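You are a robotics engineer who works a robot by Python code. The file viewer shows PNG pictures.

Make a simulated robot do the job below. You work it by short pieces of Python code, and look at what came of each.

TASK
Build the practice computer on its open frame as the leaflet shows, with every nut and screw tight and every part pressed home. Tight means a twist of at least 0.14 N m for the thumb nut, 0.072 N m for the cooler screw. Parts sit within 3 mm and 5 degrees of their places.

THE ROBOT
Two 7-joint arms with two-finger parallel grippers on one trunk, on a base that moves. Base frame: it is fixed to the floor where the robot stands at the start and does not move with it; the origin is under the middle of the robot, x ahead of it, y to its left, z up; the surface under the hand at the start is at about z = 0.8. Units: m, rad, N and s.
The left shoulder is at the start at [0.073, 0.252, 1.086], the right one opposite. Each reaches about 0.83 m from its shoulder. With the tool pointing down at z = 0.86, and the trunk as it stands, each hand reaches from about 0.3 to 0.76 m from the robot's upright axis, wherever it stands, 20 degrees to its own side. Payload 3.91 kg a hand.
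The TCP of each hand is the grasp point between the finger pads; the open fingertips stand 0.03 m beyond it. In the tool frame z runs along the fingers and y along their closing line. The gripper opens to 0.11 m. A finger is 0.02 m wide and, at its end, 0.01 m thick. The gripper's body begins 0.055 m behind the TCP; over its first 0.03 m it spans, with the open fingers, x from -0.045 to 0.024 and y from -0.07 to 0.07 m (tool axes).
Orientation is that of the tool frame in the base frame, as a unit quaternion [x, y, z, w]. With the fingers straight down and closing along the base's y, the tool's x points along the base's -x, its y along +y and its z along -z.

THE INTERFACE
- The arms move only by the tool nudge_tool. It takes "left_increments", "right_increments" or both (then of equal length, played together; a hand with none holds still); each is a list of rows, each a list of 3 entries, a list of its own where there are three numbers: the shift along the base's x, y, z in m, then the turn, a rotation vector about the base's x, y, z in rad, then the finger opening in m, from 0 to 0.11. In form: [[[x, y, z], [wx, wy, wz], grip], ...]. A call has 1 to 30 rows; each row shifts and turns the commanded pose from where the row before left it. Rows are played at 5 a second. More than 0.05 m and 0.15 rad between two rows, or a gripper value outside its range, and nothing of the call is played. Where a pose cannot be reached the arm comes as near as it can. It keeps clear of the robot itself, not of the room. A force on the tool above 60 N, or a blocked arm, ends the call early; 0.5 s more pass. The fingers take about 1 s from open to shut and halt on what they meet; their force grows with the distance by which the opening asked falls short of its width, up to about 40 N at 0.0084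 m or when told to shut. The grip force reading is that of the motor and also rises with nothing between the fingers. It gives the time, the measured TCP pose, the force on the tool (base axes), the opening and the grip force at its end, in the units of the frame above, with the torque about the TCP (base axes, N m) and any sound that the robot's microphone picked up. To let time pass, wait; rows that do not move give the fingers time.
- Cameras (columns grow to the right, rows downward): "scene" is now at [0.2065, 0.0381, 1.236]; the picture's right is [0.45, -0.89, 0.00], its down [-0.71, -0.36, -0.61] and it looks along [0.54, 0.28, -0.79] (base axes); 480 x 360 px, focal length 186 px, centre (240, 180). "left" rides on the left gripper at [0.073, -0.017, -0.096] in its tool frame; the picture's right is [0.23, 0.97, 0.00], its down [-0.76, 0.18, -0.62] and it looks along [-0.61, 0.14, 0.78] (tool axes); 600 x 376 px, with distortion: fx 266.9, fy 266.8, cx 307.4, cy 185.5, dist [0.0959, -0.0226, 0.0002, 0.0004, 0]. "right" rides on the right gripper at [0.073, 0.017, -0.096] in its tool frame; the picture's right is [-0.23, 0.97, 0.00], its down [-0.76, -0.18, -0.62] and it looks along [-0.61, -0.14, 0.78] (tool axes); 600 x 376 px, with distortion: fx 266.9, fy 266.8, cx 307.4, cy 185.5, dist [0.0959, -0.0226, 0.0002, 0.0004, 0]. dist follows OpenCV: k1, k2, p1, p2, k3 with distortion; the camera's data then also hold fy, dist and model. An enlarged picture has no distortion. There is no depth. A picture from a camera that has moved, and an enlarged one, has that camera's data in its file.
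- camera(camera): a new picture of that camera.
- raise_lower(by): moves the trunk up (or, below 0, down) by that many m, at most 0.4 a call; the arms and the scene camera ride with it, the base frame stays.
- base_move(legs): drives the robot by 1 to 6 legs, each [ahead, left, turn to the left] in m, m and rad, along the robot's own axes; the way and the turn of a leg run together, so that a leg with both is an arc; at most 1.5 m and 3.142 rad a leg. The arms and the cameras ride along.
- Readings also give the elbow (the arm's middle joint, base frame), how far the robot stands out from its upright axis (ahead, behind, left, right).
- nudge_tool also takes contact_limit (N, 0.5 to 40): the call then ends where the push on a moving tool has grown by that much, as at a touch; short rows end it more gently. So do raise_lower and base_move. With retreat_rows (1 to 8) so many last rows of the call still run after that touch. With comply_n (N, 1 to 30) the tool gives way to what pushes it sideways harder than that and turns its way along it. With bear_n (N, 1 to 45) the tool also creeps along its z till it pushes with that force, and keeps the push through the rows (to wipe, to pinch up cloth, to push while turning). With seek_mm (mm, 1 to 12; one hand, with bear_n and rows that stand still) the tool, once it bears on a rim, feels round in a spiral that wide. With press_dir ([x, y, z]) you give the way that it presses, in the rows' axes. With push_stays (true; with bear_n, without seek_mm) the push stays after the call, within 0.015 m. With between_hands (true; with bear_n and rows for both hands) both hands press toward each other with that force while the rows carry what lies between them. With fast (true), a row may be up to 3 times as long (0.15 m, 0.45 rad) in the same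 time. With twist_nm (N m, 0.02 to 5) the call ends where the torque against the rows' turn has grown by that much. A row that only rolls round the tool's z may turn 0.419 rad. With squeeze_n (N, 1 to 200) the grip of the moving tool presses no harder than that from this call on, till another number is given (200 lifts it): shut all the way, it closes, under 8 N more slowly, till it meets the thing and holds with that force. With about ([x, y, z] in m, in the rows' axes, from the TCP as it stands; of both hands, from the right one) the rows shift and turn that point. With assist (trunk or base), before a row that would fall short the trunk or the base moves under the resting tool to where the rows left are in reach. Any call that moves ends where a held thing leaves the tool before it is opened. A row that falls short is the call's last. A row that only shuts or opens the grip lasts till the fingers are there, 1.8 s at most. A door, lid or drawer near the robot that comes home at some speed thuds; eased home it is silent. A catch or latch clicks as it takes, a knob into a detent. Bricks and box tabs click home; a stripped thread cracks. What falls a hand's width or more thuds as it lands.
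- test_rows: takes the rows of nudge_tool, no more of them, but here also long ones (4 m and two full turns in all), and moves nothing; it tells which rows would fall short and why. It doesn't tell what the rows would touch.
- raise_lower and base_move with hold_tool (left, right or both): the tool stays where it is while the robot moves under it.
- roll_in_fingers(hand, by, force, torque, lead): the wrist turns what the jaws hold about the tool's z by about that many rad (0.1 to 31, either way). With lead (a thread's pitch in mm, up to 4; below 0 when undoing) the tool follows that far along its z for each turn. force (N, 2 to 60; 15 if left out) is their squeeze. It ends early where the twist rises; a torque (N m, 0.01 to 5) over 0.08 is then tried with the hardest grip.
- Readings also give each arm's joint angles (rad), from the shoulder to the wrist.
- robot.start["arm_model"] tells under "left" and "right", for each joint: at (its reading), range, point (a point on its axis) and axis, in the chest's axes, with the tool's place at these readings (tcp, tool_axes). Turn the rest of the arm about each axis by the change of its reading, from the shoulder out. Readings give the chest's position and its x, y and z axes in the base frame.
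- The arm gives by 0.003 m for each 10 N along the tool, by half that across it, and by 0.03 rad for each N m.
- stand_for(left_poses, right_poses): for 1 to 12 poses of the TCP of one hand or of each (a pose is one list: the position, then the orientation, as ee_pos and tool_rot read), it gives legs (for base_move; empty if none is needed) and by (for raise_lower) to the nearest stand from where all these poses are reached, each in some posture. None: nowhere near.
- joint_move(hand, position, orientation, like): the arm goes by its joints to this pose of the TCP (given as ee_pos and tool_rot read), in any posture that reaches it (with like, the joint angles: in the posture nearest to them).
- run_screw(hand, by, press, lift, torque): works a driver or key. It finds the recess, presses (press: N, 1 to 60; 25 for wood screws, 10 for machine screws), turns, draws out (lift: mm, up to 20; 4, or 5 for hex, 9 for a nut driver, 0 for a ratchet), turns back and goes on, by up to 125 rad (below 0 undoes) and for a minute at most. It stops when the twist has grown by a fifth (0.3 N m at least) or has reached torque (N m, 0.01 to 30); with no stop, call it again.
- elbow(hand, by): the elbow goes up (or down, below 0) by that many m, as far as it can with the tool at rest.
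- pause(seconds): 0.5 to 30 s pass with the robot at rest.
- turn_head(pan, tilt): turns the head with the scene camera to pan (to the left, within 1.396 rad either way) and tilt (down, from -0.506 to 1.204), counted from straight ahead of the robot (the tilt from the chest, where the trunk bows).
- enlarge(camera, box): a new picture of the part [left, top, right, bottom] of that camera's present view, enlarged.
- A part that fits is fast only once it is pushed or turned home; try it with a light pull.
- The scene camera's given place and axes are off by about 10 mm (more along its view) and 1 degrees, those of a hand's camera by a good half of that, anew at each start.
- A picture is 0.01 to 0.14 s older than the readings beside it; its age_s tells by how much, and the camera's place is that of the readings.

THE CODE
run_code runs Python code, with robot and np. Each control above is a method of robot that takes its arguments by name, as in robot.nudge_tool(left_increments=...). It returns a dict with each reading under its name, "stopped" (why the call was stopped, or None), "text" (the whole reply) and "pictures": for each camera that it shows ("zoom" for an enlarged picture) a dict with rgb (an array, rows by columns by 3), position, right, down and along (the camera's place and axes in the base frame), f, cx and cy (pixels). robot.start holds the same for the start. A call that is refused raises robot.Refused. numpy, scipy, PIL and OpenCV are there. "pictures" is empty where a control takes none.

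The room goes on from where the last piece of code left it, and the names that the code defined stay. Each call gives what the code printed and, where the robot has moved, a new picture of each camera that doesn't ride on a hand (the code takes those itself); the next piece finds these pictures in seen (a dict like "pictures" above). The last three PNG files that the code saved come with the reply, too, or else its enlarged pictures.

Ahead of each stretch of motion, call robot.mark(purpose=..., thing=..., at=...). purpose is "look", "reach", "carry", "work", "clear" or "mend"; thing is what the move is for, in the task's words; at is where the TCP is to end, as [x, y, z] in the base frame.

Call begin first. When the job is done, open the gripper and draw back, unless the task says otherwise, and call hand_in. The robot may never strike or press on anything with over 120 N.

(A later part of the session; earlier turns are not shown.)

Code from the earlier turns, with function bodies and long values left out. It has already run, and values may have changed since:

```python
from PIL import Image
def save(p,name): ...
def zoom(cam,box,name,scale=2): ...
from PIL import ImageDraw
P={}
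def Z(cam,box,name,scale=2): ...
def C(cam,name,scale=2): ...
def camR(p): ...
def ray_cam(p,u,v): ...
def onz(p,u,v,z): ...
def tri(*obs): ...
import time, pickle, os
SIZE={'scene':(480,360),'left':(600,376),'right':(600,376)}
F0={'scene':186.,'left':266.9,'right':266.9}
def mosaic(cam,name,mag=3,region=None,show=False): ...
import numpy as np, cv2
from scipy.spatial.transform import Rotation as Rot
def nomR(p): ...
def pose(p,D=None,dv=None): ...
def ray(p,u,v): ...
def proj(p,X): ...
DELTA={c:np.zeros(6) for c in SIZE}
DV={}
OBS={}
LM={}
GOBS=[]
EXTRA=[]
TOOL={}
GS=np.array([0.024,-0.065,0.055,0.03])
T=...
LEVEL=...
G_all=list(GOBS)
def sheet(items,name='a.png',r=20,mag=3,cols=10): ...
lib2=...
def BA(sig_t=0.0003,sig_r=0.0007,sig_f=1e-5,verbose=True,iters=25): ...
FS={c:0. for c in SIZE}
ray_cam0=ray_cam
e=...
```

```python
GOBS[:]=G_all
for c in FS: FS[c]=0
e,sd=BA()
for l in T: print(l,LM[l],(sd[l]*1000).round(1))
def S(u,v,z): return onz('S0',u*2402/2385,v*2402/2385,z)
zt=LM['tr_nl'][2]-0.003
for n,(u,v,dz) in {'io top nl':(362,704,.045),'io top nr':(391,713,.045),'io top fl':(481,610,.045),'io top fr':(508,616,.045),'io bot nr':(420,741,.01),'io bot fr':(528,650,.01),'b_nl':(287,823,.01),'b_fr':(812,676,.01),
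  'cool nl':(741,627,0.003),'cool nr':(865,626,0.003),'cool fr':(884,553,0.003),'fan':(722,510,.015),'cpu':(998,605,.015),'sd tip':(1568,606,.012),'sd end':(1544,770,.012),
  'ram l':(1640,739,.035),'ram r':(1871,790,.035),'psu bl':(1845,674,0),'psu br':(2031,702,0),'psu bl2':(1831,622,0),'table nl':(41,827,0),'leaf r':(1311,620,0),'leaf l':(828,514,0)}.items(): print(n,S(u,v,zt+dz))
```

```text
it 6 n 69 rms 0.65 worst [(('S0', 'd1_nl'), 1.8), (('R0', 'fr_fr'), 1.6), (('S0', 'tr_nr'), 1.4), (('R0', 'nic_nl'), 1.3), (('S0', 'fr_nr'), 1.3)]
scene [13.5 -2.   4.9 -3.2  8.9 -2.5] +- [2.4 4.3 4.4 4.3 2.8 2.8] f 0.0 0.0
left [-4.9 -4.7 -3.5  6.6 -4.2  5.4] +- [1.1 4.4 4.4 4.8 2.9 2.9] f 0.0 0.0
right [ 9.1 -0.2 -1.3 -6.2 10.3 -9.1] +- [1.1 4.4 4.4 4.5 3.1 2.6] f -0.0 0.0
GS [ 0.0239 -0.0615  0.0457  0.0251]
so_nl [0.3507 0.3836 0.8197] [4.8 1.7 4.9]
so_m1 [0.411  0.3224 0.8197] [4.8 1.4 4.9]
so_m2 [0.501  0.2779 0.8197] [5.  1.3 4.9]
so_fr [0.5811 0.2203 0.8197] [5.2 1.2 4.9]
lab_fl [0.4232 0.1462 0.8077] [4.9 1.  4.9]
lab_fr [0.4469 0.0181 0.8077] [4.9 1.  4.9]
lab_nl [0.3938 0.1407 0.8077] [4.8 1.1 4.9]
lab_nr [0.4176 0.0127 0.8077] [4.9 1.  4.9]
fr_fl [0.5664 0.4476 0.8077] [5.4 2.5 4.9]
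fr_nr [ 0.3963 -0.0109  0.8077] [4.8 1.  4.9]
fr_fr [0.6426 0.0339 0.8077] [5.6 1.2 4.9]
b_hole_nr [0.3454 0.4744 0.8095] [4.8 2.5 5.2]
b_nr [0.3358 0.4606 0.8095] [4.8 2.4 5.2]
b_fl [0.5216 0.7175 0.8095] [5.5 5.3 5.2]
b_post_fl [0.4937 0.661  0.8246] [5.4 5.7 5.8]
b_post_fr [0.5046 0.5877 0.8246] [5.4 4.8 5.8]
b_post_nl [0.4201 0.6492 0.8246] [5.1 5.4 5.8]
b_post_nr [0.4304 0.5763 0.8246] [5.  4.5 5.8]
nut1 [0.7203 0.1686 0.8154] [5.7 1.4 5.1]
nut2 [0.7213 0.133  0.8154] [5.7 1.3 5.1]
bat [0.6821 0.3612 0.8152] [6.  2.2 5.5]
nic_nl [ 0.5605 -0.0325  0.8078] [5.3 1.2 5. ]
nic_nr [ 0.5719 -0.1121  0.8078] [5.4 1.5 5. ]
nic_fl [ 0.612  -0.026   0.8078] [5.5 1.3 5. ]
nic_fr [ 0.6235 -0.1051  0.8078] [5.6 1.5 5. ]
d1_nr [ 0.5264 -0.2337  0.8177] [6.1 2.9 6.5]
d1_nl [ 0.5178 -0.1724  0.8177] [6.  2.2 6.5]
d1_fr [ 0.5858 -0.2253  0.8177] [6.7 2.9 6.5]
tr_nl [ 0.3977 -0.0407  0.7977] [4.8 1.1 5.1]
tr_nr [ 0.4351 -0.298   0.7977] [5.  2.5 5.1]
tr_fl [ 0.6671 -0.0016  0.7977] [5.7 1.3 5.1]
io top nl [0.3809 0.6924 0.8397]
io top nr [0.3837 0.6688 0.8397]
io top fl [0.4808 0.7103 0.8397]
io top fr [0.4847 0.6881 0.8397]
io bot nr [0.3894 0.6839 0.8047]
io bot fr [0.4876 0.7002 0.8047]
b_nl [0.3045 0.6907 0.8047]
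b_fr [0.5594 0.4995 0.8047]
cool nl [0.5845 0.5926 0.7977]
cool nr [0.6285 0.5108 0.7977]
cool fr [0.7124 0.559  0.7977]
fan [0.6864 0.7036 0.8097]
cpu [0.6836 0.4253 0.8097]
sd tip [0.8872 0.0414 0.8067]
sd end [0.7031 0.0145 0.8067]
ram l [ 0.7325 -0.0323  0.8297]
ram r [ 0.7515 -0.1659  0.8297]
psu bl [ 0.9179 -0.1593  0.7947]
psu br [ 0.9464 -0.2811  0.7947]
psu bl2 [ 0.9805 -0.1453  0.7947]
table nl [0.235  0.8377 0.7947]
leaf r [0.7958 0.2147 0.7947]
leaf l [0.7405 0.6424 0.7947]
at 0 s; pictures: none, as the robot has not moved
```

```python
lib3=r'''
RD=Rot.from_quat([0,1,0,0])
def Rz(a): return Rot.from_rotvec([0,0,np.radians(a)])
def down(yaw=0): return Rz(yaw)*RD
ST={'r':robot.start,'n':0}
def cur(h):
    r=ST['r']; return np.array(r[h+'_ee_pos'],float),Rot.from_quat(r[h+'_tool_rot'])
def upd(r,quiet=False,hands=('left','right')):
    ST['r']={**ST['r'],**r}; ST['n']+=1
    for h in('left','right'):
        p,R=cur(h); TOOL[(str(ST['n']),h)]=(p,R.as_matrix())
    if not quiet:
        s='t=%.1f stopped=%s'%(r['t'],r['stopped'])
        for h in hands:
            p,R=cur(h); q=ST['r']
            s+='\n %s p=%s rv=%s w=%.4f ff=%.1f F=%s M=%s'%(h,p,np.degrees((R*RD.inv()).as_rotvec()).round(2),q[h+'_width'],q[h+'_finger_force'],np.array(q[h+'_wrist_force']),np.array(q[h+'_moment']))
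        print(s)
        known=('t:','left_','right_','trunk travel','robot x','stands out','chest','head pan')
        ex=[l for l in r['text'].split('\n') if l.strip() and not l.startswith(known)]
        if ex: print(' >>',' | '.join(ex))
    return r
GRIP={'left':0.11,'right':0.11}
def path(h,wps,v=0.04,w=0.13,start=None,g0=None):
    # wps: list of (pos,Rot or None,grip or None[,step]); returns list of absolute samples
    p,R=start or cur(h); g=GRIP[h] if g0 is None else g0; out=[(p,R,g)]
    for wp in wps:
        p1=np.array(wp[0],float) if wp[0] is not None else p; R1=wp[1] if wp[1] is not None else R; g1=wp[2] if wp[2] is not None else g
        vv=wp[3] if len(wp)>3 else v
        rv=(R1*R.inv()).as_rotvec(); n=max(1,int(np.ceil(max(np.linalg.norm(p1-p)/vv,np.linalg.norm(rv)/w)-1e-9)))
        for i in range(1,n+1): t=i/n; out.append((p+(p1-p)*t,Rot.from_rotvec(rv*t)*R,g+(g1-g)*t))
        p,R,g=p1,R1,g1
    return out
def rows_of(s):
    return [[[float(a) for a in b[0]-a_[0]],[float(a) for a in (b[1]*a_[1].inv()).as_rotvec()],float(np.clip(b[2],0,0.11))] for a_,b in zip(s[:-1],s[1:])]
def go(h,wps,v=0.04,w=0.13,quiet=False,hold=0,**kw):
    s=path(h,wps,v,w); s+=[s[-1]]*hold; rows=rows_of(s)
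    for i in range(0,len(rows),30):
        r=robot.nudge_tool(**{h+'_increments':rows[i:i+30]},**kw); last=i+30>=len(rows) or r['stopped']
        GRIP[h]=rows[min(i+29,len(rows)-1)][2]
        upd(r,quiet or not last,(h,))
        if r['stopped']: break
    if not quiet: print(' err',((cur(h)[0]-s[-1][0])*1000).round(1),np.degrees((cur(h)[1]*s[-1][1].inv()).as_rotvec()).round(2))
    return r
def go2(wl,wr,v=0.04,w=0.13,**kw):
    a=path('left',wl,v,w); b=path('right',wr,v,w); n=max(len(a),len(b)); a+=[a[-1]]*(n-len(a)); b+=[b[-1]]*(n-len(b))
    ra,rb=rows_of(a),rows_of(b)
    for i in range(0,len(ra),30):
        r=robot.nudge_tool(left_increments=ra[i:i+30],right_increments=rb[i:i+30],**kw); last=i+30>=len(ra) or r['stopped']
        j=min(i+29,len(ra)-1); GRIP['left']=ra[j][2]; GRIP['right']=rb[j][2]; upd(r,not last)
        if r['stopped']: break
    for h,s in(('left',a),('right',b)): print(' err',h,((cur(h)[0]-s[-1][0])*1000).round(1),np.degrees((cur(h)[1]*s[-1][1].inv()).as_rotvec()).round(2))
    return r
def test(h,wps):
    s=path(h,wps,v=10,w=1.5); r=robot.test_rows(**{h+'_increments':rows_of(s)}); return r['text']
def pz(p,R): return [float(a) for a in p]+[float(a) for a in R.as_quat()]
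def tag(p):
    p['st']='%d:%s'%(ST['n'],p['cam']); return p
_Z,_C,_M=Z,C,mosaic
def Zm(*a,**k): return tag(_Z(*a,**k))
def Cm(*a,**k): return tag(_C(*a,**k))
def Mo(*a,**k): return tag(_M(*a,**k))
'''
exec(lib3)
for n,h,p,y in [('board','left',(0.45,0.70,0.85),8),('cooler','left',(0.66,0.57,0.84),28),('fan','left',(0.69,0.70,0.83),0),('cpu','left',(0.68,0.43,0.84),10),('nut','left',(0.72,0.15,0.84),10),('nutR','right',(0.72,0.15,0.84),10),('nut nr R','right',(0.39,0.19,0.86),10),('sd','right',(0.75,0.02,0.83),10),('ram','right',(0.8,-0.1,0.85),100),('psu','right',(0.96,-0.21,0.89),10)]:
    print(n,test(h,[(p,down(y),None)]))
```

```text
board every row is in reach
cooler left hand would fall short: row 1 (row 1: the arm is stretched; short by 0.033 m and 0.035 rad; no clear posture reaches the last pose from here; it does with the base 0.1 m ahead and 0.0 to the left; it does with the tool turned by [0.244, -0.471, 0.0] rad about the base axes; with assist the robot looks for a place from which the rows are in reach)
fan left hand would fall short: row 1 (row 1: the arm is stretched; short by 0.144 m and 0.0 rad; no clear posture reaches the last pose from here; it does with the base 0.141 m ahead and 0.141 to the left; with assist the robot looks for a place from which the rows are in reach)
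cpu every row is in reach
nut left hand would fall short: row 1 (row 1: the arm is stretched; short by 0.016 m and 0.0 rad; the last pose is in reach with the trunk moved by -0.1 m; with assist the robot looks for a place from which the rows are in reach)
nutR right hand would fall short: row 1 (row 1: the arm would meet the robot's body; short by 0.153 m and 0.052 rad; no clear posture reaches the last pose from here; it does with the base 0.141 m ahead and 0.141 to the left; with assist the robot looks for a place from which the rows are in reach)
nut nr R right hand would fall short: row 1 (row 1: the arm would meet the robot's body; short by 0.024 m and 0.017 rad; no clear posture reaches the last pose from here; it does with the base 0.071 m ahead and 0.071 to the left; it does with the tool turned by [0.157, 0.209, 0.0] rad about the base axes; with assist the robot looks for a place from which the rows are in reach)
sd right hand would fall short: row 1 (row 1: the arm is stretched; short by 0.103 m and 0.035 rad; no clear posture reaches the last pose from here; it does with the base 0.2 m ahead and 0.0 to the left; with assist the robot looks for a place from which the rows are in reach)
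ram right hand would fall short: row 2 (row 2: joint 7 at its end (1 is at the shoulder); short by 0.247 m and 0.873 rad; no clear posture reaches the last pose from here; it does with the base 0.2 m ahead and 0.0 to the left; with assist the robot looks for a place from which the rows are in reach)
psu right hand would fall short: row 1 (row 1: joint 7 at its end (1 is at the shoulder); short by 0.27 m and 0.07 rad; no clear posture reaches the last pose from here; it does with the base 0.3 m ahead and 0.0 to the left; with assist the robot looks for a place from which the rows are in reach)
at 0 s; pictures: scene
```

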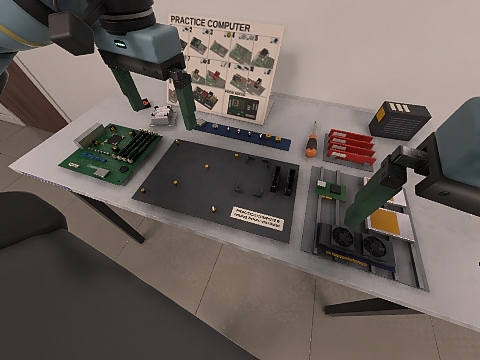

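```python
print('legs',S(712,1200,0),S(1620,1530,0), 'edge',S(700,1030,0.795),S(1500,1320,0.795))
L=[pz((0.45,0.70,0.85),down(8)),pz((0.48,0.41,0.87),down(10)),pz((0.66,0.57,0.84),down(28)),pz((0.69,0.70,0.83),down(0)),pz((0.68,0.43,0.84),down(10)),pz((0.72,0.15,0.84),down(10)),pz((0.39,0.19,0.86),down(10))]
for nm,idx in [('all',range(7)),('nofan',[0,1,2,4,5,6]),('nofan nocool',[0,1,4,5,6]),('fan cool',[1,2,3,4])]:
    r=robot.stand_for(left_poses=[L[i] for i in idx]); print(nm,r['text'])
Rr=[pz((0.75,0.02,0.83),down(10)),pz((0.8,-0.1,0.85),down(-80)),pz((0.96,-0.21,0.89),down(-80)),pz((0.54,0.13,0.89),down(10))]
for nm,idx in [('sd',[0]),('ram',[1]),('psu',[2]),('all',range(4))]:
    r=robot.stand_for(right_poses=[Rr[i] for i in idx]); print(nm,r['text'])
```

```text
legs [0.3079 0.7819 0.    ] [ 0.4873 -0.376   0.    ] edge [0.3145 0.3683 0.795 ] [ 0.367  -0.0525  0.795 ]
all legs: [[0.15, 0.15, 0.0]]
by: 0.0
nofan legs: [[0.15, 0.15, 0.0]]
by: 0.0
nofan nocool legs: [[0.15, 0.15, 0.0]]
by: 0.0
fan cool legs: [[0.15, 0.225, 0.0]]
by: 0.0
sd legs: [[0.225, 0.075, 0.0]]
by: 0.0
ram legs: [[0.225, 0.075, 0.0]]
by: 0.0
psu legs: [[0.3, 0.0, 0.0], [0.0, 0.0, 0.262]]
by: 0.0
all legs: [[0.3, 0.0, 0.0], [0.0, 0.0, 0.262]]
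by: 0.0
at 0 s; pictures: scene
```

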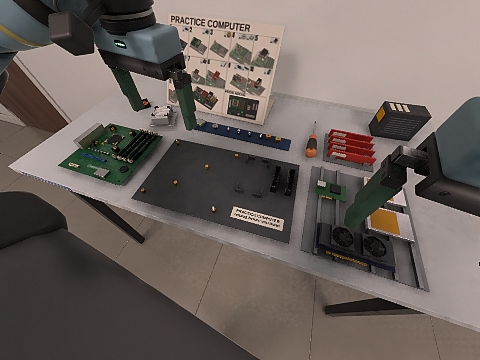

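```python
def base_now(): return np.array(ST['r']['robot x, y, heading'],float)
def rel(p,R,stand):
    b=base_now(); Ra=Rot.from_rotvec([0,0,b[2]-stand[2]])
    return Ra.apply(np.array(p,float)-[stand[0],stand[1],0])+[b[0],b[1],0],Ra*R
def tst(h,p,R,stand):
    p,R=rel(p,R,stand); t=test(h,[(p,R,None)]); return 'ok' if t.startswith('every') else t[t.find('(')+1:][:95]
jobs=[('board',(0.45,0.70,0.85),8),('place',(0.48,0.41,0.87),10),('cooler',(0.66,0.57,0.84),28),('cooler90',(0.66,0.57,0.84),-62),('fan',(0.69,0.70,0.83),0),('fan hi',(0.68,0.69,0.93),0),('cpu',(0.68,0.43,0.84),10),('nut',(0.72,0.13,0.84),10),('nut nr',(0.39,0.19,0.86),10),('nut nr hi',(0.39,0.19,0.95),10),('drive',(0.50,0.35,1.02),10)]
for stand in [(0.13,0.2,0.0),(0.12,0.22,0.1),(0.15,0.15,0)]:
    print(stand)
    for n,p,y in jobs:
        t=tst('left',p,down(y),stand)
        if t!='ok': print('  ',n,t)
```

```text
(0.13, 0.2, 0.0)
   nut nr hi row 1: the arm would meet the robot's body; short by 0.03 m and 0.017 rad; the last pose is in 
(0.12, 0.22, 0.1)
   nut row 1: the arm would meet the robot's body; short by 0.048 m and 0.0 rad; no clear posture reac
   nut nr hi row 1: the arm would meet the other arm; short by 0.019 m and 0.0 rad; the last pose is in reac
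(0.15, 0.15, 0)
   nut nr hi row 1: the arm would meet the robot's body; short by 0.082 m and 0.035 rad; the last pose is in
at 0 s; pictures: scene
```

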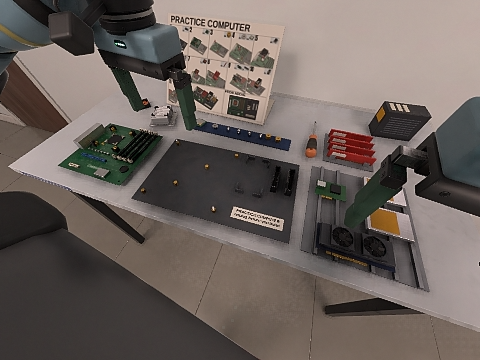

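```python
jobs=[('board',(0.45,0.70,0.85),8),('cooler',(0.66,0.57,0.84),28),('fan',(0.69,0.70,0.83),0),('nut',(0.72,0.13,0.84),10),('nut nr',(0.39,0.19,0.86),10),('nut nr hi',(0.39,0.19,0.92),10),('drive',(0.50,0.35,1.02),10),('drive far',(0.55,0.32,1.02),10)]
for stand in [(0.10,0.18,0.0),(0.08,0.14,0.0),(0.10,0.22,-0.1),(0.1,0.12,0.15)]:
    print(stand)
    for n,p,y in jobs:
        p_,R_=rel(p,down(y),stand); t=test('left',[(p_,R_,None)])
        if not t.startswith('every'): print('  ',n,t[t.find('(')+1:][:200])
print(ST['r']['text'][-300:])
```

```text
(0.1, 0.18, 0.0)
(0.08, 0.14, 0.0)
(0.1, 0.22, -0.1)
(0.1, 0.12, 0.15)
   nut row 1: the arm would meet the robot's body; short by 0.011 m and 0.0 rad; no clear posture reaches the last pose from here; it does with the base 0.1 m ahead and 0.0 to the left; it does with the tool
0.3806, -0.373, 1.1299]
trunk travel left (down, up): [-0.35, 0.164]
robot x, y, heading: [-0.0003, -0.0021, 0.0]
stands out: [0.467, 0.306, 0.592, 0.446]
chest position: [0.0558, 0.0, 1.0957]
chest axes: [[0.8595, 0.0, -0.5112], [0.0, 1.0, 0.0], [0.5112, 0.0, 0.8595]]
head pan, tilt: [0.471, 0.918]
at 0 s; pictures: scene
```

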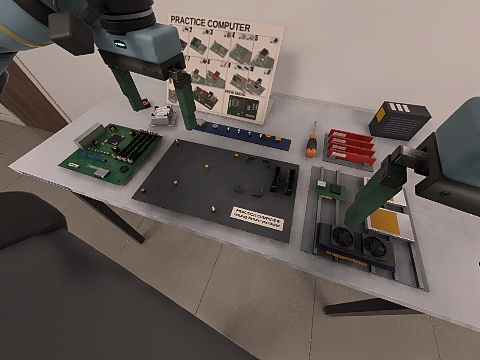

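```python
robot.mark(purpose='reach',thing='motherboard',at=[0.45,0.70,0.85])
r=upd(robot.base_move(legs=[[0.10,0.17,0.0]])); print(r['robot x, y, heading'],r['chest position'])
Mo('left','L1',3,(0,0,600,260),show=True); Mo('right','R1',3,(0,0,600,250),show=True)
```

```text
t=2.5 stopped=None
 left p=[0.5183 0.4498 1.0644] rv=[ 0.    0.   -0.23] w=0.1097 ff=0.1 F=[ 0.5 -0.3  0.2] M=[-0.01  0.02 -0.03]
 right p=[0.4514 0.0693 1.0795] rv=[ 0.    0.   -0.23] w=0.1101 ff=0.0 F=[ 0.2 -0.3  0.8] M=[-0.02 -0.02  0.01]
[0.1003, 0.1664, -0.003] [0.157, 0.1692, 1.0962]
at 2 s; pictures: scene, L1.png, R1.png
```

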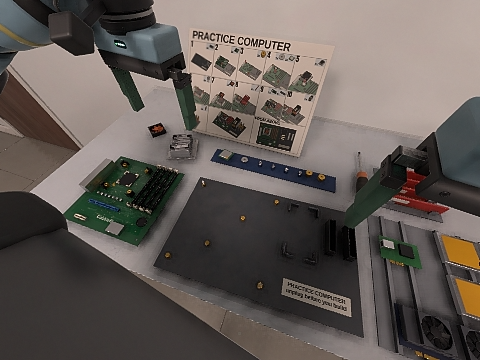

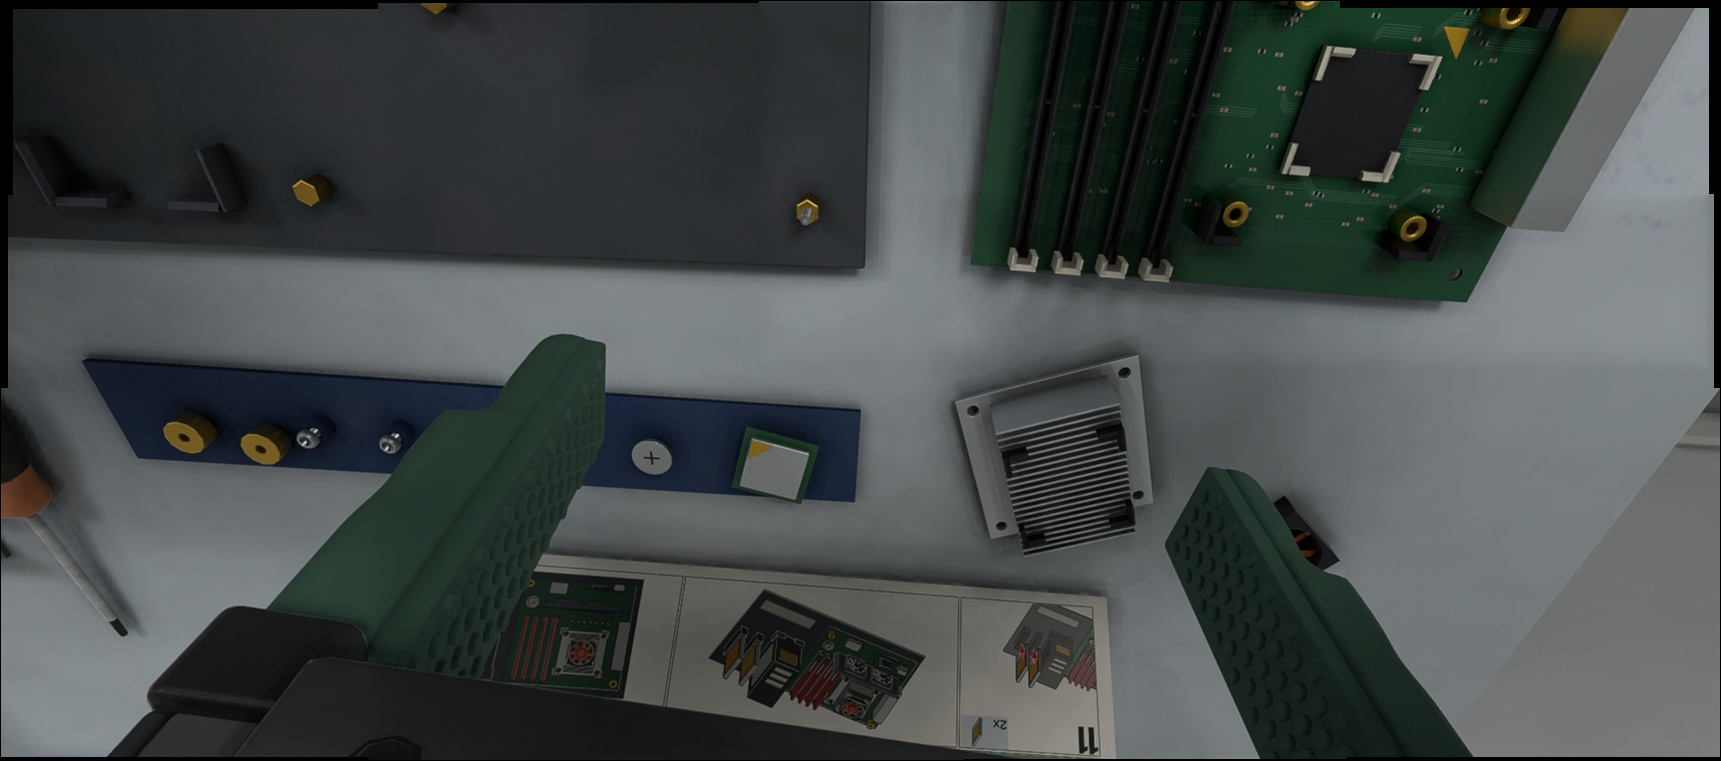

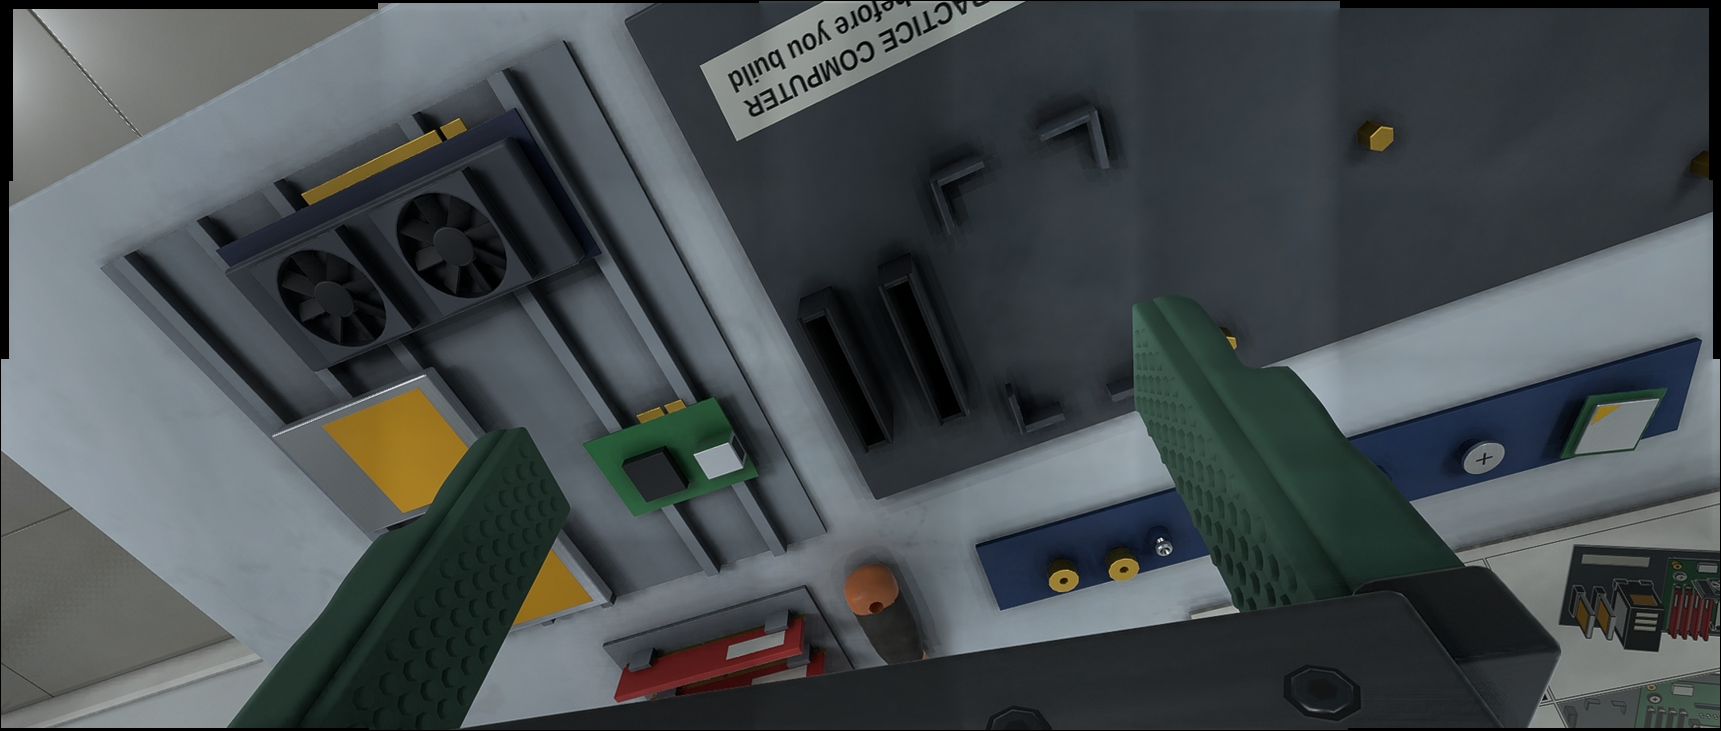

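```python
Mo('scene','S1',5,(55,110,480,345))
Zm('scene',[180,42,240,102],'a'); Zm('scene',[182,92,252,142],'b')
```

```text
at 2 s; pictures: a.png, b.png
```

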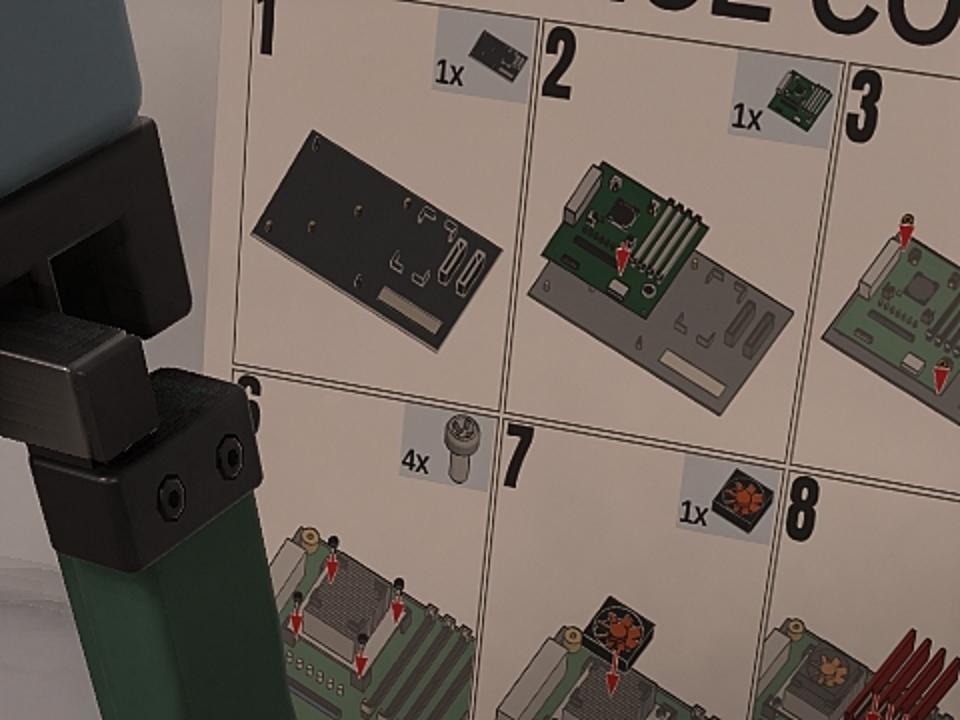

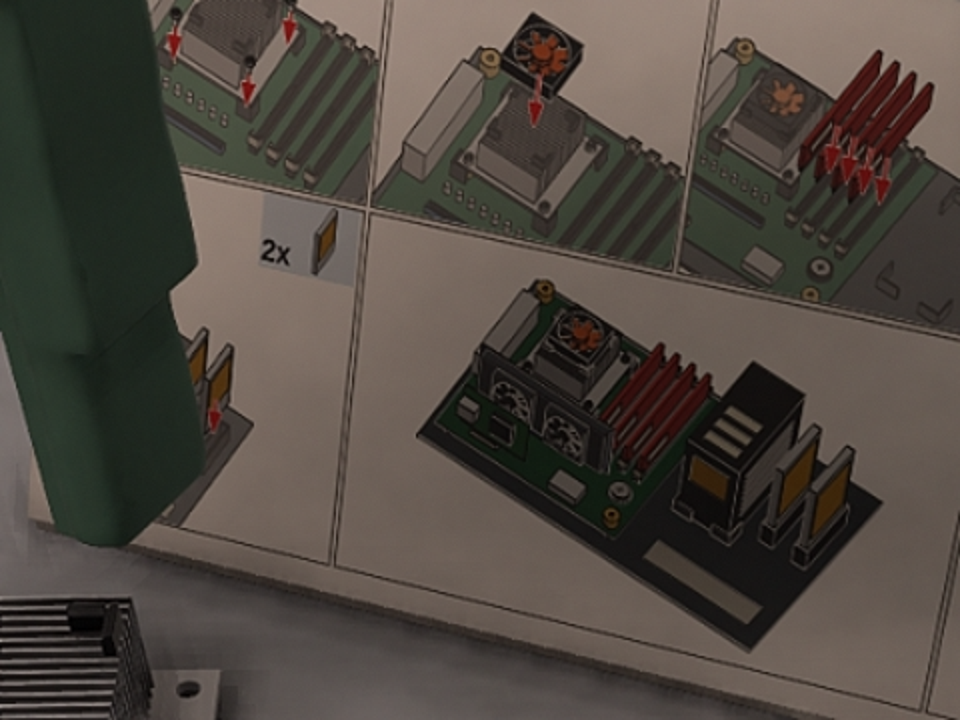

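```python
lib4=r'''
def axes(yaw):
    a=np.radians(yaw); return np.array([np.cos(a),np.sin(a),0]),np.array([-np.sin(a),np.cos(a),0])
def plane_img(p,c,ex,ey,hx,hy,res):
    # picture right = ex, picture down = ey
    if isinstance(p,str): p=P[p]
    nx,ny=int(round(hx/res)),int(round(hy/res))
    gx,gy=np.meshgrid((np.arange(2*nx)+0.5-nx)*res,(np.arange(2*ny)+0.5-ny)*res)
    X=np.array(c,float)+gx[...,None]*ex+gy[...,None]*ey
    uv=proj(p,X)/p['scale']-0.5
    return cv2.remap(np.asarray(p['rgb']).astype(np.uint8),uv[...,0].astype(np.float32),uv[...,1].astype(np.float32),cv2.INTER_CUBIC)
def ortho(p,c,h,res,yaw=0,hy=None):
    u,v=axes(yaw); return plane_img(p,c,-v,-u,h,hy or h,res)
REF={}
def inview(v,X,m=8):
    p=P[v]; o,R=pose(p)
    if ((np.array(X)-o)@R)[2]<0.02: return False
    uv=proj(p,X)/p['scale']; h,w=p['rgb'].shape[:2]; return m<uv[0]<w-m and m<uv[1]<h-m
def match(l,v,search=0.004,res=0.00015):
    rv,rad=REF[l]; X=LM[l]
    if not inview(v,X): return None
    c=onz(rv,*OBS[(rv,l)][:2],X[2])
    a=ortho(rv,c,rad,res).astype(np.float32); b=ortho(v,X,rad+search,res).astype(np.float32)
    def nz(a):
        a=cv2.GaussianBlur(a,(0,0),1.5); return np.sqrt(a+5)
    a,b=nz(a),nz(b); n=a.shape[0]; yy,xx=np.mgrid[:n,:n]; mask=(((xx-n/2+.5)**2+(yy-n/2+.5)**2)<(n/2)**2).astype(np.float32)
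    m=cv2.matchTemplate(b,a,cv2.TM_CCOEFF_NORMED,mask=np.dstack([mask]*3)); m[~np.isfinite(m)]=0
    j,i=np.unravel_index(m.argmax(),m.shape)
    if not(0<i<m.shape[1]-1 and 0<j<m.shape[0]-1): return None
    sub=lambda a,b,c:0.5*(a-c)/(a-2*b+c)
    di=i+sub(*m[j,i-1:i+2])-(m.shape[1]-1)/2; dj=j+sub(*m[j-1:j+2,i])-(m.shape[0]-1)/2
    Y=X+np.array([-dj*res,-di*res,0]); return proj(v,Y),float(m[j,i]),Y-X
def track(v,names=None,search=0.004,thr=0.8,sig=0.0008,verbose=True):
    out=[]
    for l in names or REF:
        if REF[l][0]==v: continue
        m=match(l,v,search)
        if m and m[1]>thr: OBS[(v,l)]=(m[0][0],m[0][1],sig); out.append((l,round(m[1],2),(m[2][:2]*1000).round(1).tolist()))
    if verbose: print(v,len(out),'med',np.median([o[2] for o in out],0) if out else None,out if verbose>1 else '')
    return out
def addlm(l,v,u,w,z,rad,sig=0.0008):
    OBS[(v,l)]=(u,w,sig); LM[l]=onz(v,u,w,z); REF[l]=(v,rad)
def gridview(v,c,h,yaw=0,res=None,step=0.01,name=None,hy=None,gamma=0.8,marks=()):
    hy=hy or h; res=res or max(h,hy)/450
    a=ortho(v,c,h,res,yaw,hy); a=(255*(a/255.)**gamma).astype(np.uint8); im=Image.fromarray(a); d=ImageDraw.Draw(im,'RGBA'); W,H=im.size
    for k in range(-int(h/step),int(h/step)+1):
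        x=W/2-k*step/res; d.line([x,0,x,H],fill=(0,255,255,110 if k==0 else 45)); d.text((x+2,2),'%g'%round(k*step*1000,1),fill=(255,255,0))
    for k in range(-int(hy/step),int(hy/step)+1):
        y=H/2-k*step/res; d.line([0,y,W,y],fill=(0,255,255,110 if k==0 else 45)); d.text((2,y+1),'%g'%round(k*step*1000,1),fill=(255,255,0))
    u,w=axes(yaw)
    for m in marks:
        q=np.array(m)-c; x,y=W/2-q@w/res,H/2-q@u/res; d.ellipse([x-3,y-3,x+3,y+3],outline=(255,0,0))
    if name: im.save(name+'.png')
    return im
def hcat(ims,name,cols=None):
    cols=cols or len(ims); w=max(i.width for i in ims); h=max(i.height for i in ims); rows=(len(ims)+cols-1)//cols
    S=Image.new('RGB',(w*cols,h*rows))
    for k,i in enumerate(ims): S.paste(i,((k%cols)*w,(k//cols)*h))
    S.save(name+'.png')
def look(cam,X,name,rad=0.02,scale=2,save=True):
    # enlarged picture centred on the 3-D point X, covering about +-rad
    r=robot.camera(camera=cam); p=dict(r['pictures'][cam]); p['scale']=1; p['cam']=cam; tag(p)
    uv=proj(p,X); o,R=pose(p); dist=((np.array(X)-o)@R)[2]; W,H=SIZE[cam]
    hh=max(rad/dist*F0[cam],H/12); hh=min(hh,H/2); hw=hh*W/H
    x0=np.clip(uv[0]-hw,0,W-2*hw); y0=np.clip(uv[1]-hh,0,H-2*hh)
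    p=Zm(cam,[x0,y0,x0+2*hw,y0+2*hh],name,scale)
    if not save: os.remove(name+'.png')
    return p
'''
exec(lib4)
for l in ['so_nl','so_m1','so_m2','so_fr']: REF[l]=('L0',0.0055)
for l in ['lab_fl','lab_fr']: REF[l]=('L0',0.006)
for l in ['lab_nl','lab_nr']: REF[l]=('R0',0.006)
for l in ['b_hole_nr']: REF[l]=('L0',0.007)
for l in ['b_post_fl','b_post_fr','b_post_nl','b_post_nr']: REF[l]=('L0',0.0055)
for l in ['nut1','nut2']: REF[l]=('L0',0.007)
REF['bat']=('L0',0.009)
for l in ['d1_nr','d1_nl','d1_fr']: REF[l]=('R0',0.004)
for l in ['nic_nl','nic_nr','nic_fr']: REF[l]=('R0',0.004)
zl=LM['lab_fl'][2]; zb=LM['b_nr'][2]
addlm('t1','L0',470,55,zl,0.012); addlm('t2','L0',360,52,zl,0.012); addlm('t3','L0',260,48,zl,0.012)
addlm('b_txt','L0',1650,158,zb,0.012); addlm('b_tri','L0',1624,375,zb,0.007); addlm('b_hole_fl','L1',1455,274,zb,0.005)
addlm('cpu_tri','L1',758,448,LM['bat'][2],0.006)
addlm('b_d1','L1',1290,30,zb,0.008); addlm('b_d2','L1',1250,160,zb,0.012); addlm('b_d3','L0',1480,195,zb,0.012)
LEVEL[1]+=['t1','t2','t3']; LEVEL[2]+=['b_txt','b_tri','b_hole_fl','b_d1','b_d2','b_d3']
for v in ['S0','L0','R0','S1','L1','R1']: track(v,search=0.008,verbose=2)
```

```text
S0 29 med [-0.5  0. ] [('so_nl', 0.9, [-0.3, -0.3]), ('so_m1', 0.94, [-0.4, -0.0]), ('so_m2', 0.94, [-0.2, 0.3]), ('so_fr', 0.94, [-0.4, 0.2]), ('lab_fl', 0.99, [-0.5, 0.1]), ('lab_fr', 0.99, [-0.5, -0.2]), ('lab_nl', 1.0, [-0.1, 0.1]), ('lab_nr', 1.0, [-0.5, 0.1]), ('b_hole_nr', 0.95, [-0.5, -0.6]), ('b_post_fl', 0.95, [-1.5, -1.9]), ('b_post_fr', 0.85, [-0.9, -1.8]), ('b_post_nl', 0.94, [-1.3, -2.1]), ('b_post_nr', 0.8, [-1.4, -1.4]), ('nut1', 0.98, [-0.4, 0.2]), ('nut2', 0.96, [-0.4, 0.2]), ('bat', 0.96, [-0.7, -0.6]), ('d1_nr', 0.94, [-1.2, 0.8]), ('d1_nl', 0.99, [-0.4, 0.3]), ('d1_fr', 0.99, [-0.7, 0.7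]), ('nic_nl', 0.87, [0.0, 0.5]), ('nic_nr', 0.92, [-0.5, 0.3]), ('nic_fr', 0.94, [-0.6, -0.4]), ('t1', 0.99, [-0.5, -0.0]), ('t2', 0.98, [-0.5, -0.0]), ('t3', 0.99, [-0.6, -0.0]), ('b_txt', 0.97, [-0.3, -0.4]), ('b_tri', 0.95, [-0.1, -0.4]), ('cpu_tri', 0.95, [1.1, 0.0]), ('b_d3', 0.89, [-0.4, -0.4])]
L0 3 med [0.8 0. ] [('nic_fr', 0.97, [-0.1, -0.7]), ('cpu_tri', 0.96, [1.3, -0.0]), ('b_d2', 0.9, [0.8, 0.4])]
R0 6 med [0.05 0.15] [('so_fr', 0.92, [0.1, 0.5]), ('lab_fl', 1.0, [0.0, 0.3]), ('lab_fr', 1.0, [0.1, -0.0]), ('t1', 0.99, [0.1, 0.2]), ('t2', 0.99, [0.0, 0.1]), ('t3', 0.99, [0.0, 0.1])]
S1 25 med [-1.3 -0.7] [('so_nl', 0.92, [-0.9, -0.9]), ('so_m1', 0.97, [-1.2, -0.7]), ('so_m2', 0.97, [-1.5, -0.6]), ('so_fr', 0.95, [-1.9, -0.6]), ('lab_fl', 0.99, [-1.5, -0.4]), ('lab_fr', 0.99, [-1.5, -0.2]), ('lab_nl', 1.0, [-0.9, -0.2]), ('lab_nr', 1.0, [-1.3, 0.1]), ('b_hole_nr', 0.97, [-0.9, -1.0]), ('b_post_fl', 0.96, [-1.5, -1.7]), ('b_post_fr', 0.94, [-0.9, -1.5]), ('b_post_nl', 0.97, [-1.2, -1.5]), ('b_post_nr', 0.95, [-1.0, -1.2]), ('nut1', 0.98, [-2.0, -0.6]), ('nut2', 0.97, [-2.0, -0.4]), ('bat', 0.95, [-1.9, -1.1]), ('nic_fr', 0.96, [-2.2, -0.6]), ('t1', 0.98, [-1.4, -0.3]), ('t2', 0.98, [-1.4, -0.2]), ('t3', 0.99, [-1.5, -0.2]), ('b_txt', 0.98, [-0.9, -1.3]), ('b_tri', 0.97, [-1.0, -1.6]), ('cpu_tri', 0.95, [-0.5, -1.1]), ('b_d2', 0.84, [-0.5, -1.2]), ('b_d3', 0.88, [-1.0, -1.2])]
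L1 7 med [-1.3  0.6] [('so_fr', 0.9, [-1.5, 0.4]), ('b_post_fl', 0.94, [0.1, 1.3]), ('b_post_fr', 0.94, [0.6, 1.5]), ('nut1', 0.99, [-2.0, 0.6]), ('nut2', 0.99, [-2.0, 0.9]), ('bat', 0.97, [-1.3, 0.5]), ('b_tri', 0.96, [-0.8, -0.5])]
R1 10 med [-1.2   0.25] [('so_m2', 0.94, [-1.0, 0.4]), ('lab_fr', 1.0, [-1.2, 0.1]), ('lab_nr', 1.0, [-1.1, 0.4]), ('nut1', 0.99, [-1.2, 0.4]), ('nut2', 0.98, [-1.0, 0.3]), ('bat', 0.96, [-1.2, -0.5]), ('nic_fr', 0.95, [-1.3, -0.6]), ('t2', 0.99, [-1.2, 0.3]), ('t3', 0.99, [-1.2, 0.2]), ('cpu_tri', 0.96, [0.2, -0.4])]
at 2 s; pictures: none, as the robot has not moved
```

```python
def soften():
    for k,o in OBS.items():
        if k[1].startswith(('b_post','so_','nic')) and o[2]<0.0012: OBS[k]=(o[0],o[1],0.0014)
soften(); e,sd=BA()
print({k:(v*1000).round(1).tolist() for k,v in DV.items()})
for l in ['so_nl','so_fr','lab_fl','b_nr','b_hole_nr','b_hole_fl','b_post_fl','nut1','bat','tr_nl']: print(l,LM[l],(sd[l]*1000).round(1))
```

```text
it 6 n 131 rms 0.41 worst [(('S0', 'tr_nr'), 2.0), (('R0', 'fr_fr'), 2.0), (('S0', 'fr_nr'), 1.7), (('R0', 'fr_nr'), 1.3), (('L0', 'nic_nl'), 1.2)]
scene [13.7 -3.1  5.  -6.9  7.6 -3.9] +- [2.1 4.2 4.3 2.5 2.1 1.8] f 0.0 0.0
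left [-4.8 -4.8 -3.6 10.8 -4.8  3.5] +- [1.1 4.4 4.4 3.1 1.8 1.8] f -0.0 0.0
right [  8.9  -0.3  -1.   -4.5  11.  -11.6] +- [1.1 4.4 4.4 3.3 1.8 1.5] f 0.0 0.0
GS [ 0.0241 -0.0613  0.0456  0.025 ]
{'0:left': [-0.1, 0.1, -0.0, 0.3, 0.2, -0.1], '0:right': [-0.1, 0.1, 0.0, 0.2, 0.1, 0.2], '0:scene': [-0.0, -0.1, -0.0, -0.1, 0.2, -0.1], '1:left': [0.0, -0.1, 0.1, -0.3, -0.2, 0.1], '1:right': [0.2, -0.1, -0.1, -0.3, -0.1, -0.1], '1:scene': [0.1, 0.1, 0.1, 0.1, -0.2, 0.1]}
so_nl [0.349  0.3825 0.8201] [4.6 0.9 4.6]
so_fr [0.5785 0.22   0.8201] [4.6 0.7 4.6]
lab_fl [0.4214 0.1458 0.8083] [4.6 0.6 4.5]
b_nr [0.334  0.4599 0.8091] [4.6 1.  4.6]
b_hole_nr [0.3435 0.4735 0.8091] [4.6 0.9 4.6]
Traceback (most recent call last):
  File "code22", line 7, in <module>
    for l in ['so_nl','so_fr','lab_fl','b_nr','b_hole_nr','b_hole_fl','b_post_fl','nut1','bat','tr_nl']: print(l,LM[l],(sd[l]*1000).round(1))
                                                                                                                        ~~^^^
KeyError: 'b_hole_fl'
at 2 s; pictures: none, as the robot has not moved
```

```python
def toolview(v,hand,c,ex,ey,hx,hy,res,step=0.005,gamma=0.6,lab=None):
    tp,tR=TOOL[(P[v]['st'].split(':')[0],hand)]; c=np.array(c,float); ex=np.array(ex,float); ey=np.array(ey,float)
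    st=P[v]['st']; keep=DV.pop(st,None) if P[v]['cam']==hand else None
    a=plane_img(v,tp+tR@c,tR@ex,tR@ey,hx,hy,res)
    if keep is not None: DV[st]=keep
    a=(255*(a/255.)**gamma).astype(np.uint8); im=Image.fromarray(a); d=ImageDraw.Draw(im,'RGBA'); W,H=im.size
    cx,cy=c@ex,c@ey
    for k in range(int(np.ceil((cx-hx)/step)),int((cx+hx)/step)+1):
        x=W/2+(k*step-cx)/res; d.line([x,0,x,H],fill=(0,255,255,130 if k==0 else 60)); d.text((x+2,2),'%g'%round(k*step*1000*np.sign(ex.sum()),1),fill=(255,255,0))
    for k in range(int(np.ceil((cy-hy)/step)),int((cy+hy)/step)+1):
        y=H/2+(k*step-cy)/res; d.line([0,y,W,y],fill=(0,255,255,130 if k==0 else 60)); d.text((2,y+1),'%g'%round(k*step*1000*np.sign(ey.sum()),1),fill=(255,255,0))
    return im
ims=[toolview(v,h,(0,s*0.055,0.005),(1,0,0),(0,0,1),0.02,0.035,0.00011) for v,h in(('L0','left'),('R0','right')) for s in(1,-1)]
ims.append(toolview('S0','left',(0,0.055,0.005),(1,0,0),(0,0,1),0.02,0.035,0.00011))
hcat(ims,'a')
```

```text
at 2 s; pictures: a.png
```

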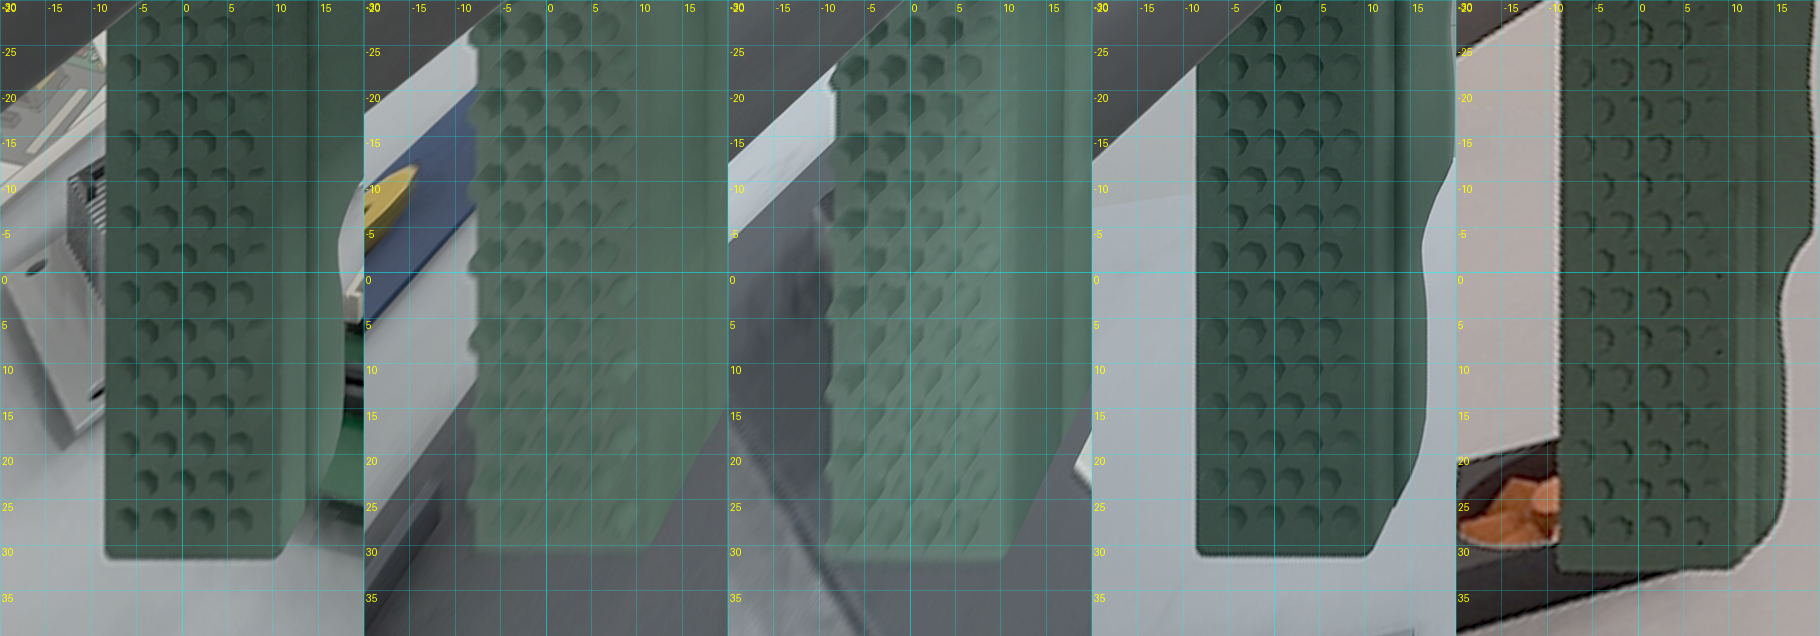

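```python
TIPOBS=[]
for v,h,s,pts in [('L0','left',1,[(-8.6,31.5),(10.3,31.5)]),('L0','left',-1,[(-8.2,30.3),(10.5,30.3)]),('R0','right',1,[(-9.5,31.7),(9.8,31.7)]),('R0','right',-1,[(-8.6,31.2),(10.3,31.2)])]:
    tp,tR=TOOL[('0',h)]; keep=DV.pop(P[v]['st'])
    for sx,(x,z) in zip((-1,1),pts):
        uv=proj(v,tp+tR@np.array([x/1000,s*0.055,z/1000])); q=ray_cam0(P[v],*uv); TIPOBS.append((v,tp+tR@np.array([sx*0.0095,s*0.0552,0.030]),q/np.linalg.norm(q)))
    DV[P[v]['st']]=keep
def tipres(X,D):
    r=[]
    for v,pt,q in TIPOBS:
        o,R=pose(P[v],D,np.zeros(6)); c=(pt-o)@R; r.append((c/np.linalg.norm(c)-q)/0.004)
    return np.concatenate(r)
EXTRA[:]=[tipres]
e,sd=BA()
for l in ['so_nl','so_fr','lab_fl','b_nr','b_hole_nr','b_post_fl','nut1','bat','tr_nl']: print(l,LM[l],(sd[l]*1000).round(1))
zb=LM['b_nr'][2]
d=LM['b_post_fl']+LM['b_post_fr']-LM['b_post_nl']-LM['b_post_nr']; print(np.degrees(np.arctan2(d[1],d[0])))
bc=np.array([0.43,0.585,zb])
hcat([gridview(v,bc,0.14,8.5,res=0.00033,step=0.02) for v in('S1','L0')],'a')
```

```text
it 6 n 131 rms 0.41 worst [(('R0', 'fr_fr'), 2.0), (('S0', 'tr_nr'), 2.0), (('S0', 'fr_nr'), 1.7), (('R0', 'fr_nr'), 1.3), (('L0', 'nic_nl'), 1.2)]
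scene [13.9 -4.5  4.  -7.   7.5 -3.6] +- [0.8 0.9 0.7 2.5 1.9 1.7] f 0.0 0.0
left [-4.9 -3.4 -4.6 10.8 -4.7  3.8] +- [0.3 0.5 0.7 3.  1.7 1.6] f -0.0 0.0
right [  9.    1.   -2.   -4.2  11.1 -11.5] +- [0.3 0.5 0.7 3.2 1.6 1.4] f 0.0 0.0
GS [ 0.0236 -0.0629  0.0456  0.025 ]
so_nl [0.3495 0.3827 0.8217] [0.8 0.8 1.1]
so_fr [0.5789 0.2201 0.8217] [1.  0.6 1.1]
lab_fl [0.4218 0.1459 0.8099] [0.8 0.5 0.9]
b_nr [0.3345 0.46   0.8108] [0.9 0.9 1.2]
b_hole_nr [0.344  0.4736 0.8108] [0.9 0.8 1.2]
b_post_fl [0.4933 0.6642 0.8216] [1.1 1.5 1.5]
nut1 [0.7176 0.1688 0.817 ] [1.2 0.6 1.3]
bat [0.6805 0.361  0.8154] [1.1 0.6 1.2]
tr_nl [ 0.397  -0.0407  0.7998] [0.9 0.7 1.6]
8.643559427802213
at 2 s; pictures: a.png
```

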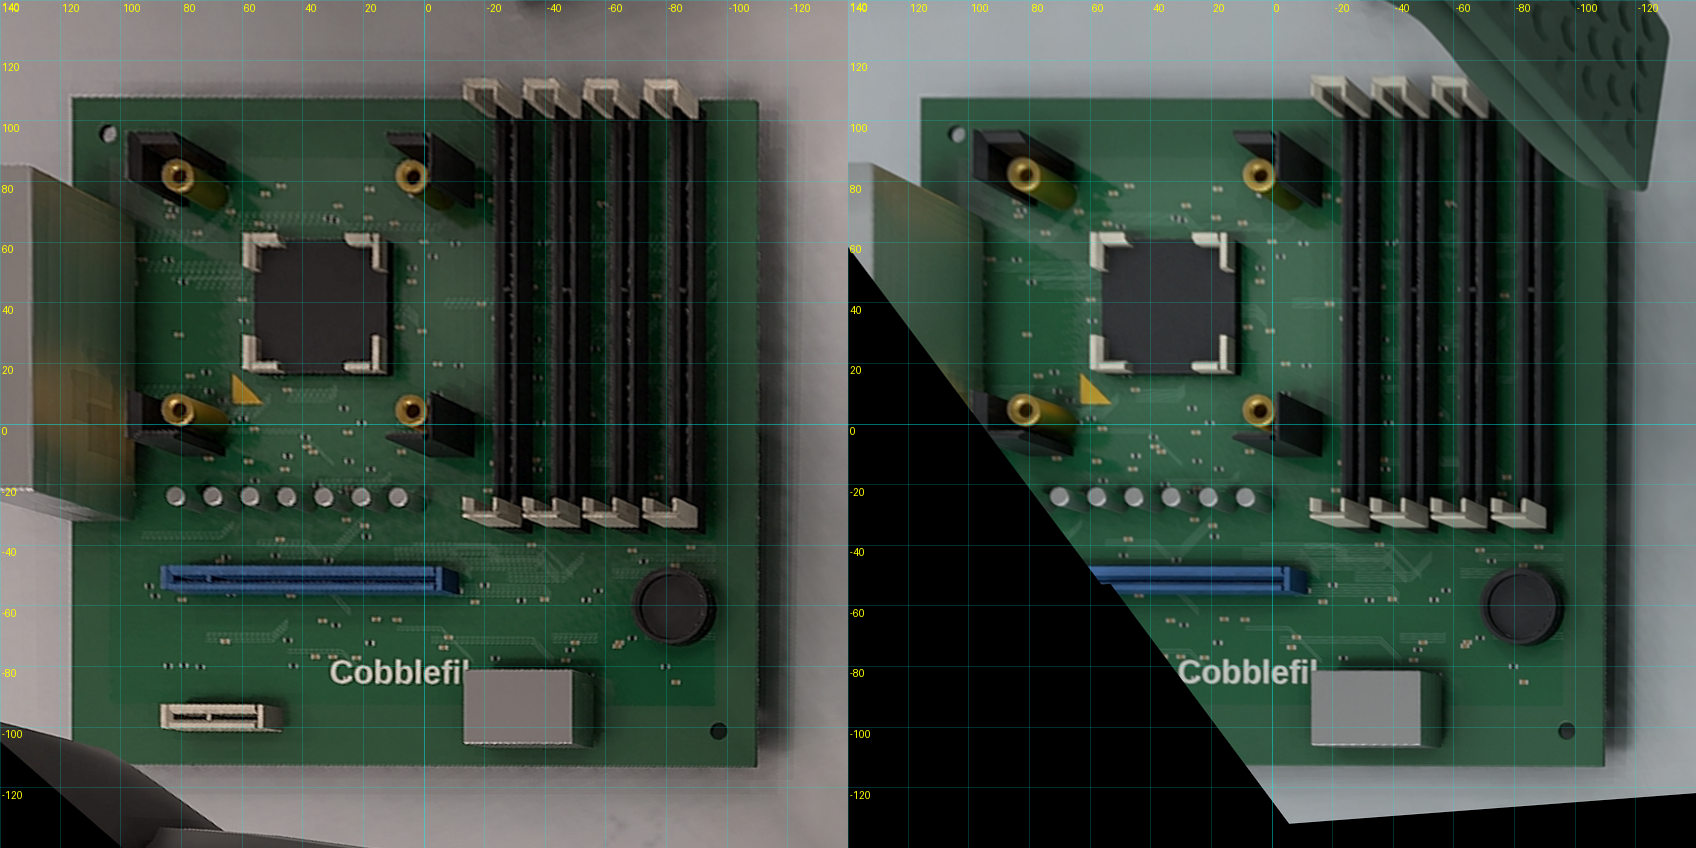

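```python
ub,vb=axes(8.5)
hcat([gridview(v,bc+0.018*ub+0.106*vb+[0,0,0.032],0.03,8.5,res=0.00018,step=0.01,hy=0.065) for v in('S0','S1','L1','L0')],'a')
zs=LM['so_nl'][2]
ims=[]
for c in [(0.3875,0.187,zs),(0.549,0.426,zs)]:
    for v in ('S0','S1','L0','L1','R0'):
        if inview(v,c): ims.append(gridview(v,np.array(c),0.015,0,res=0.0001,step=0.005))
hcat(ims,'b',4)
```

```text
at 2 s; pictures: a.png, b.png
```

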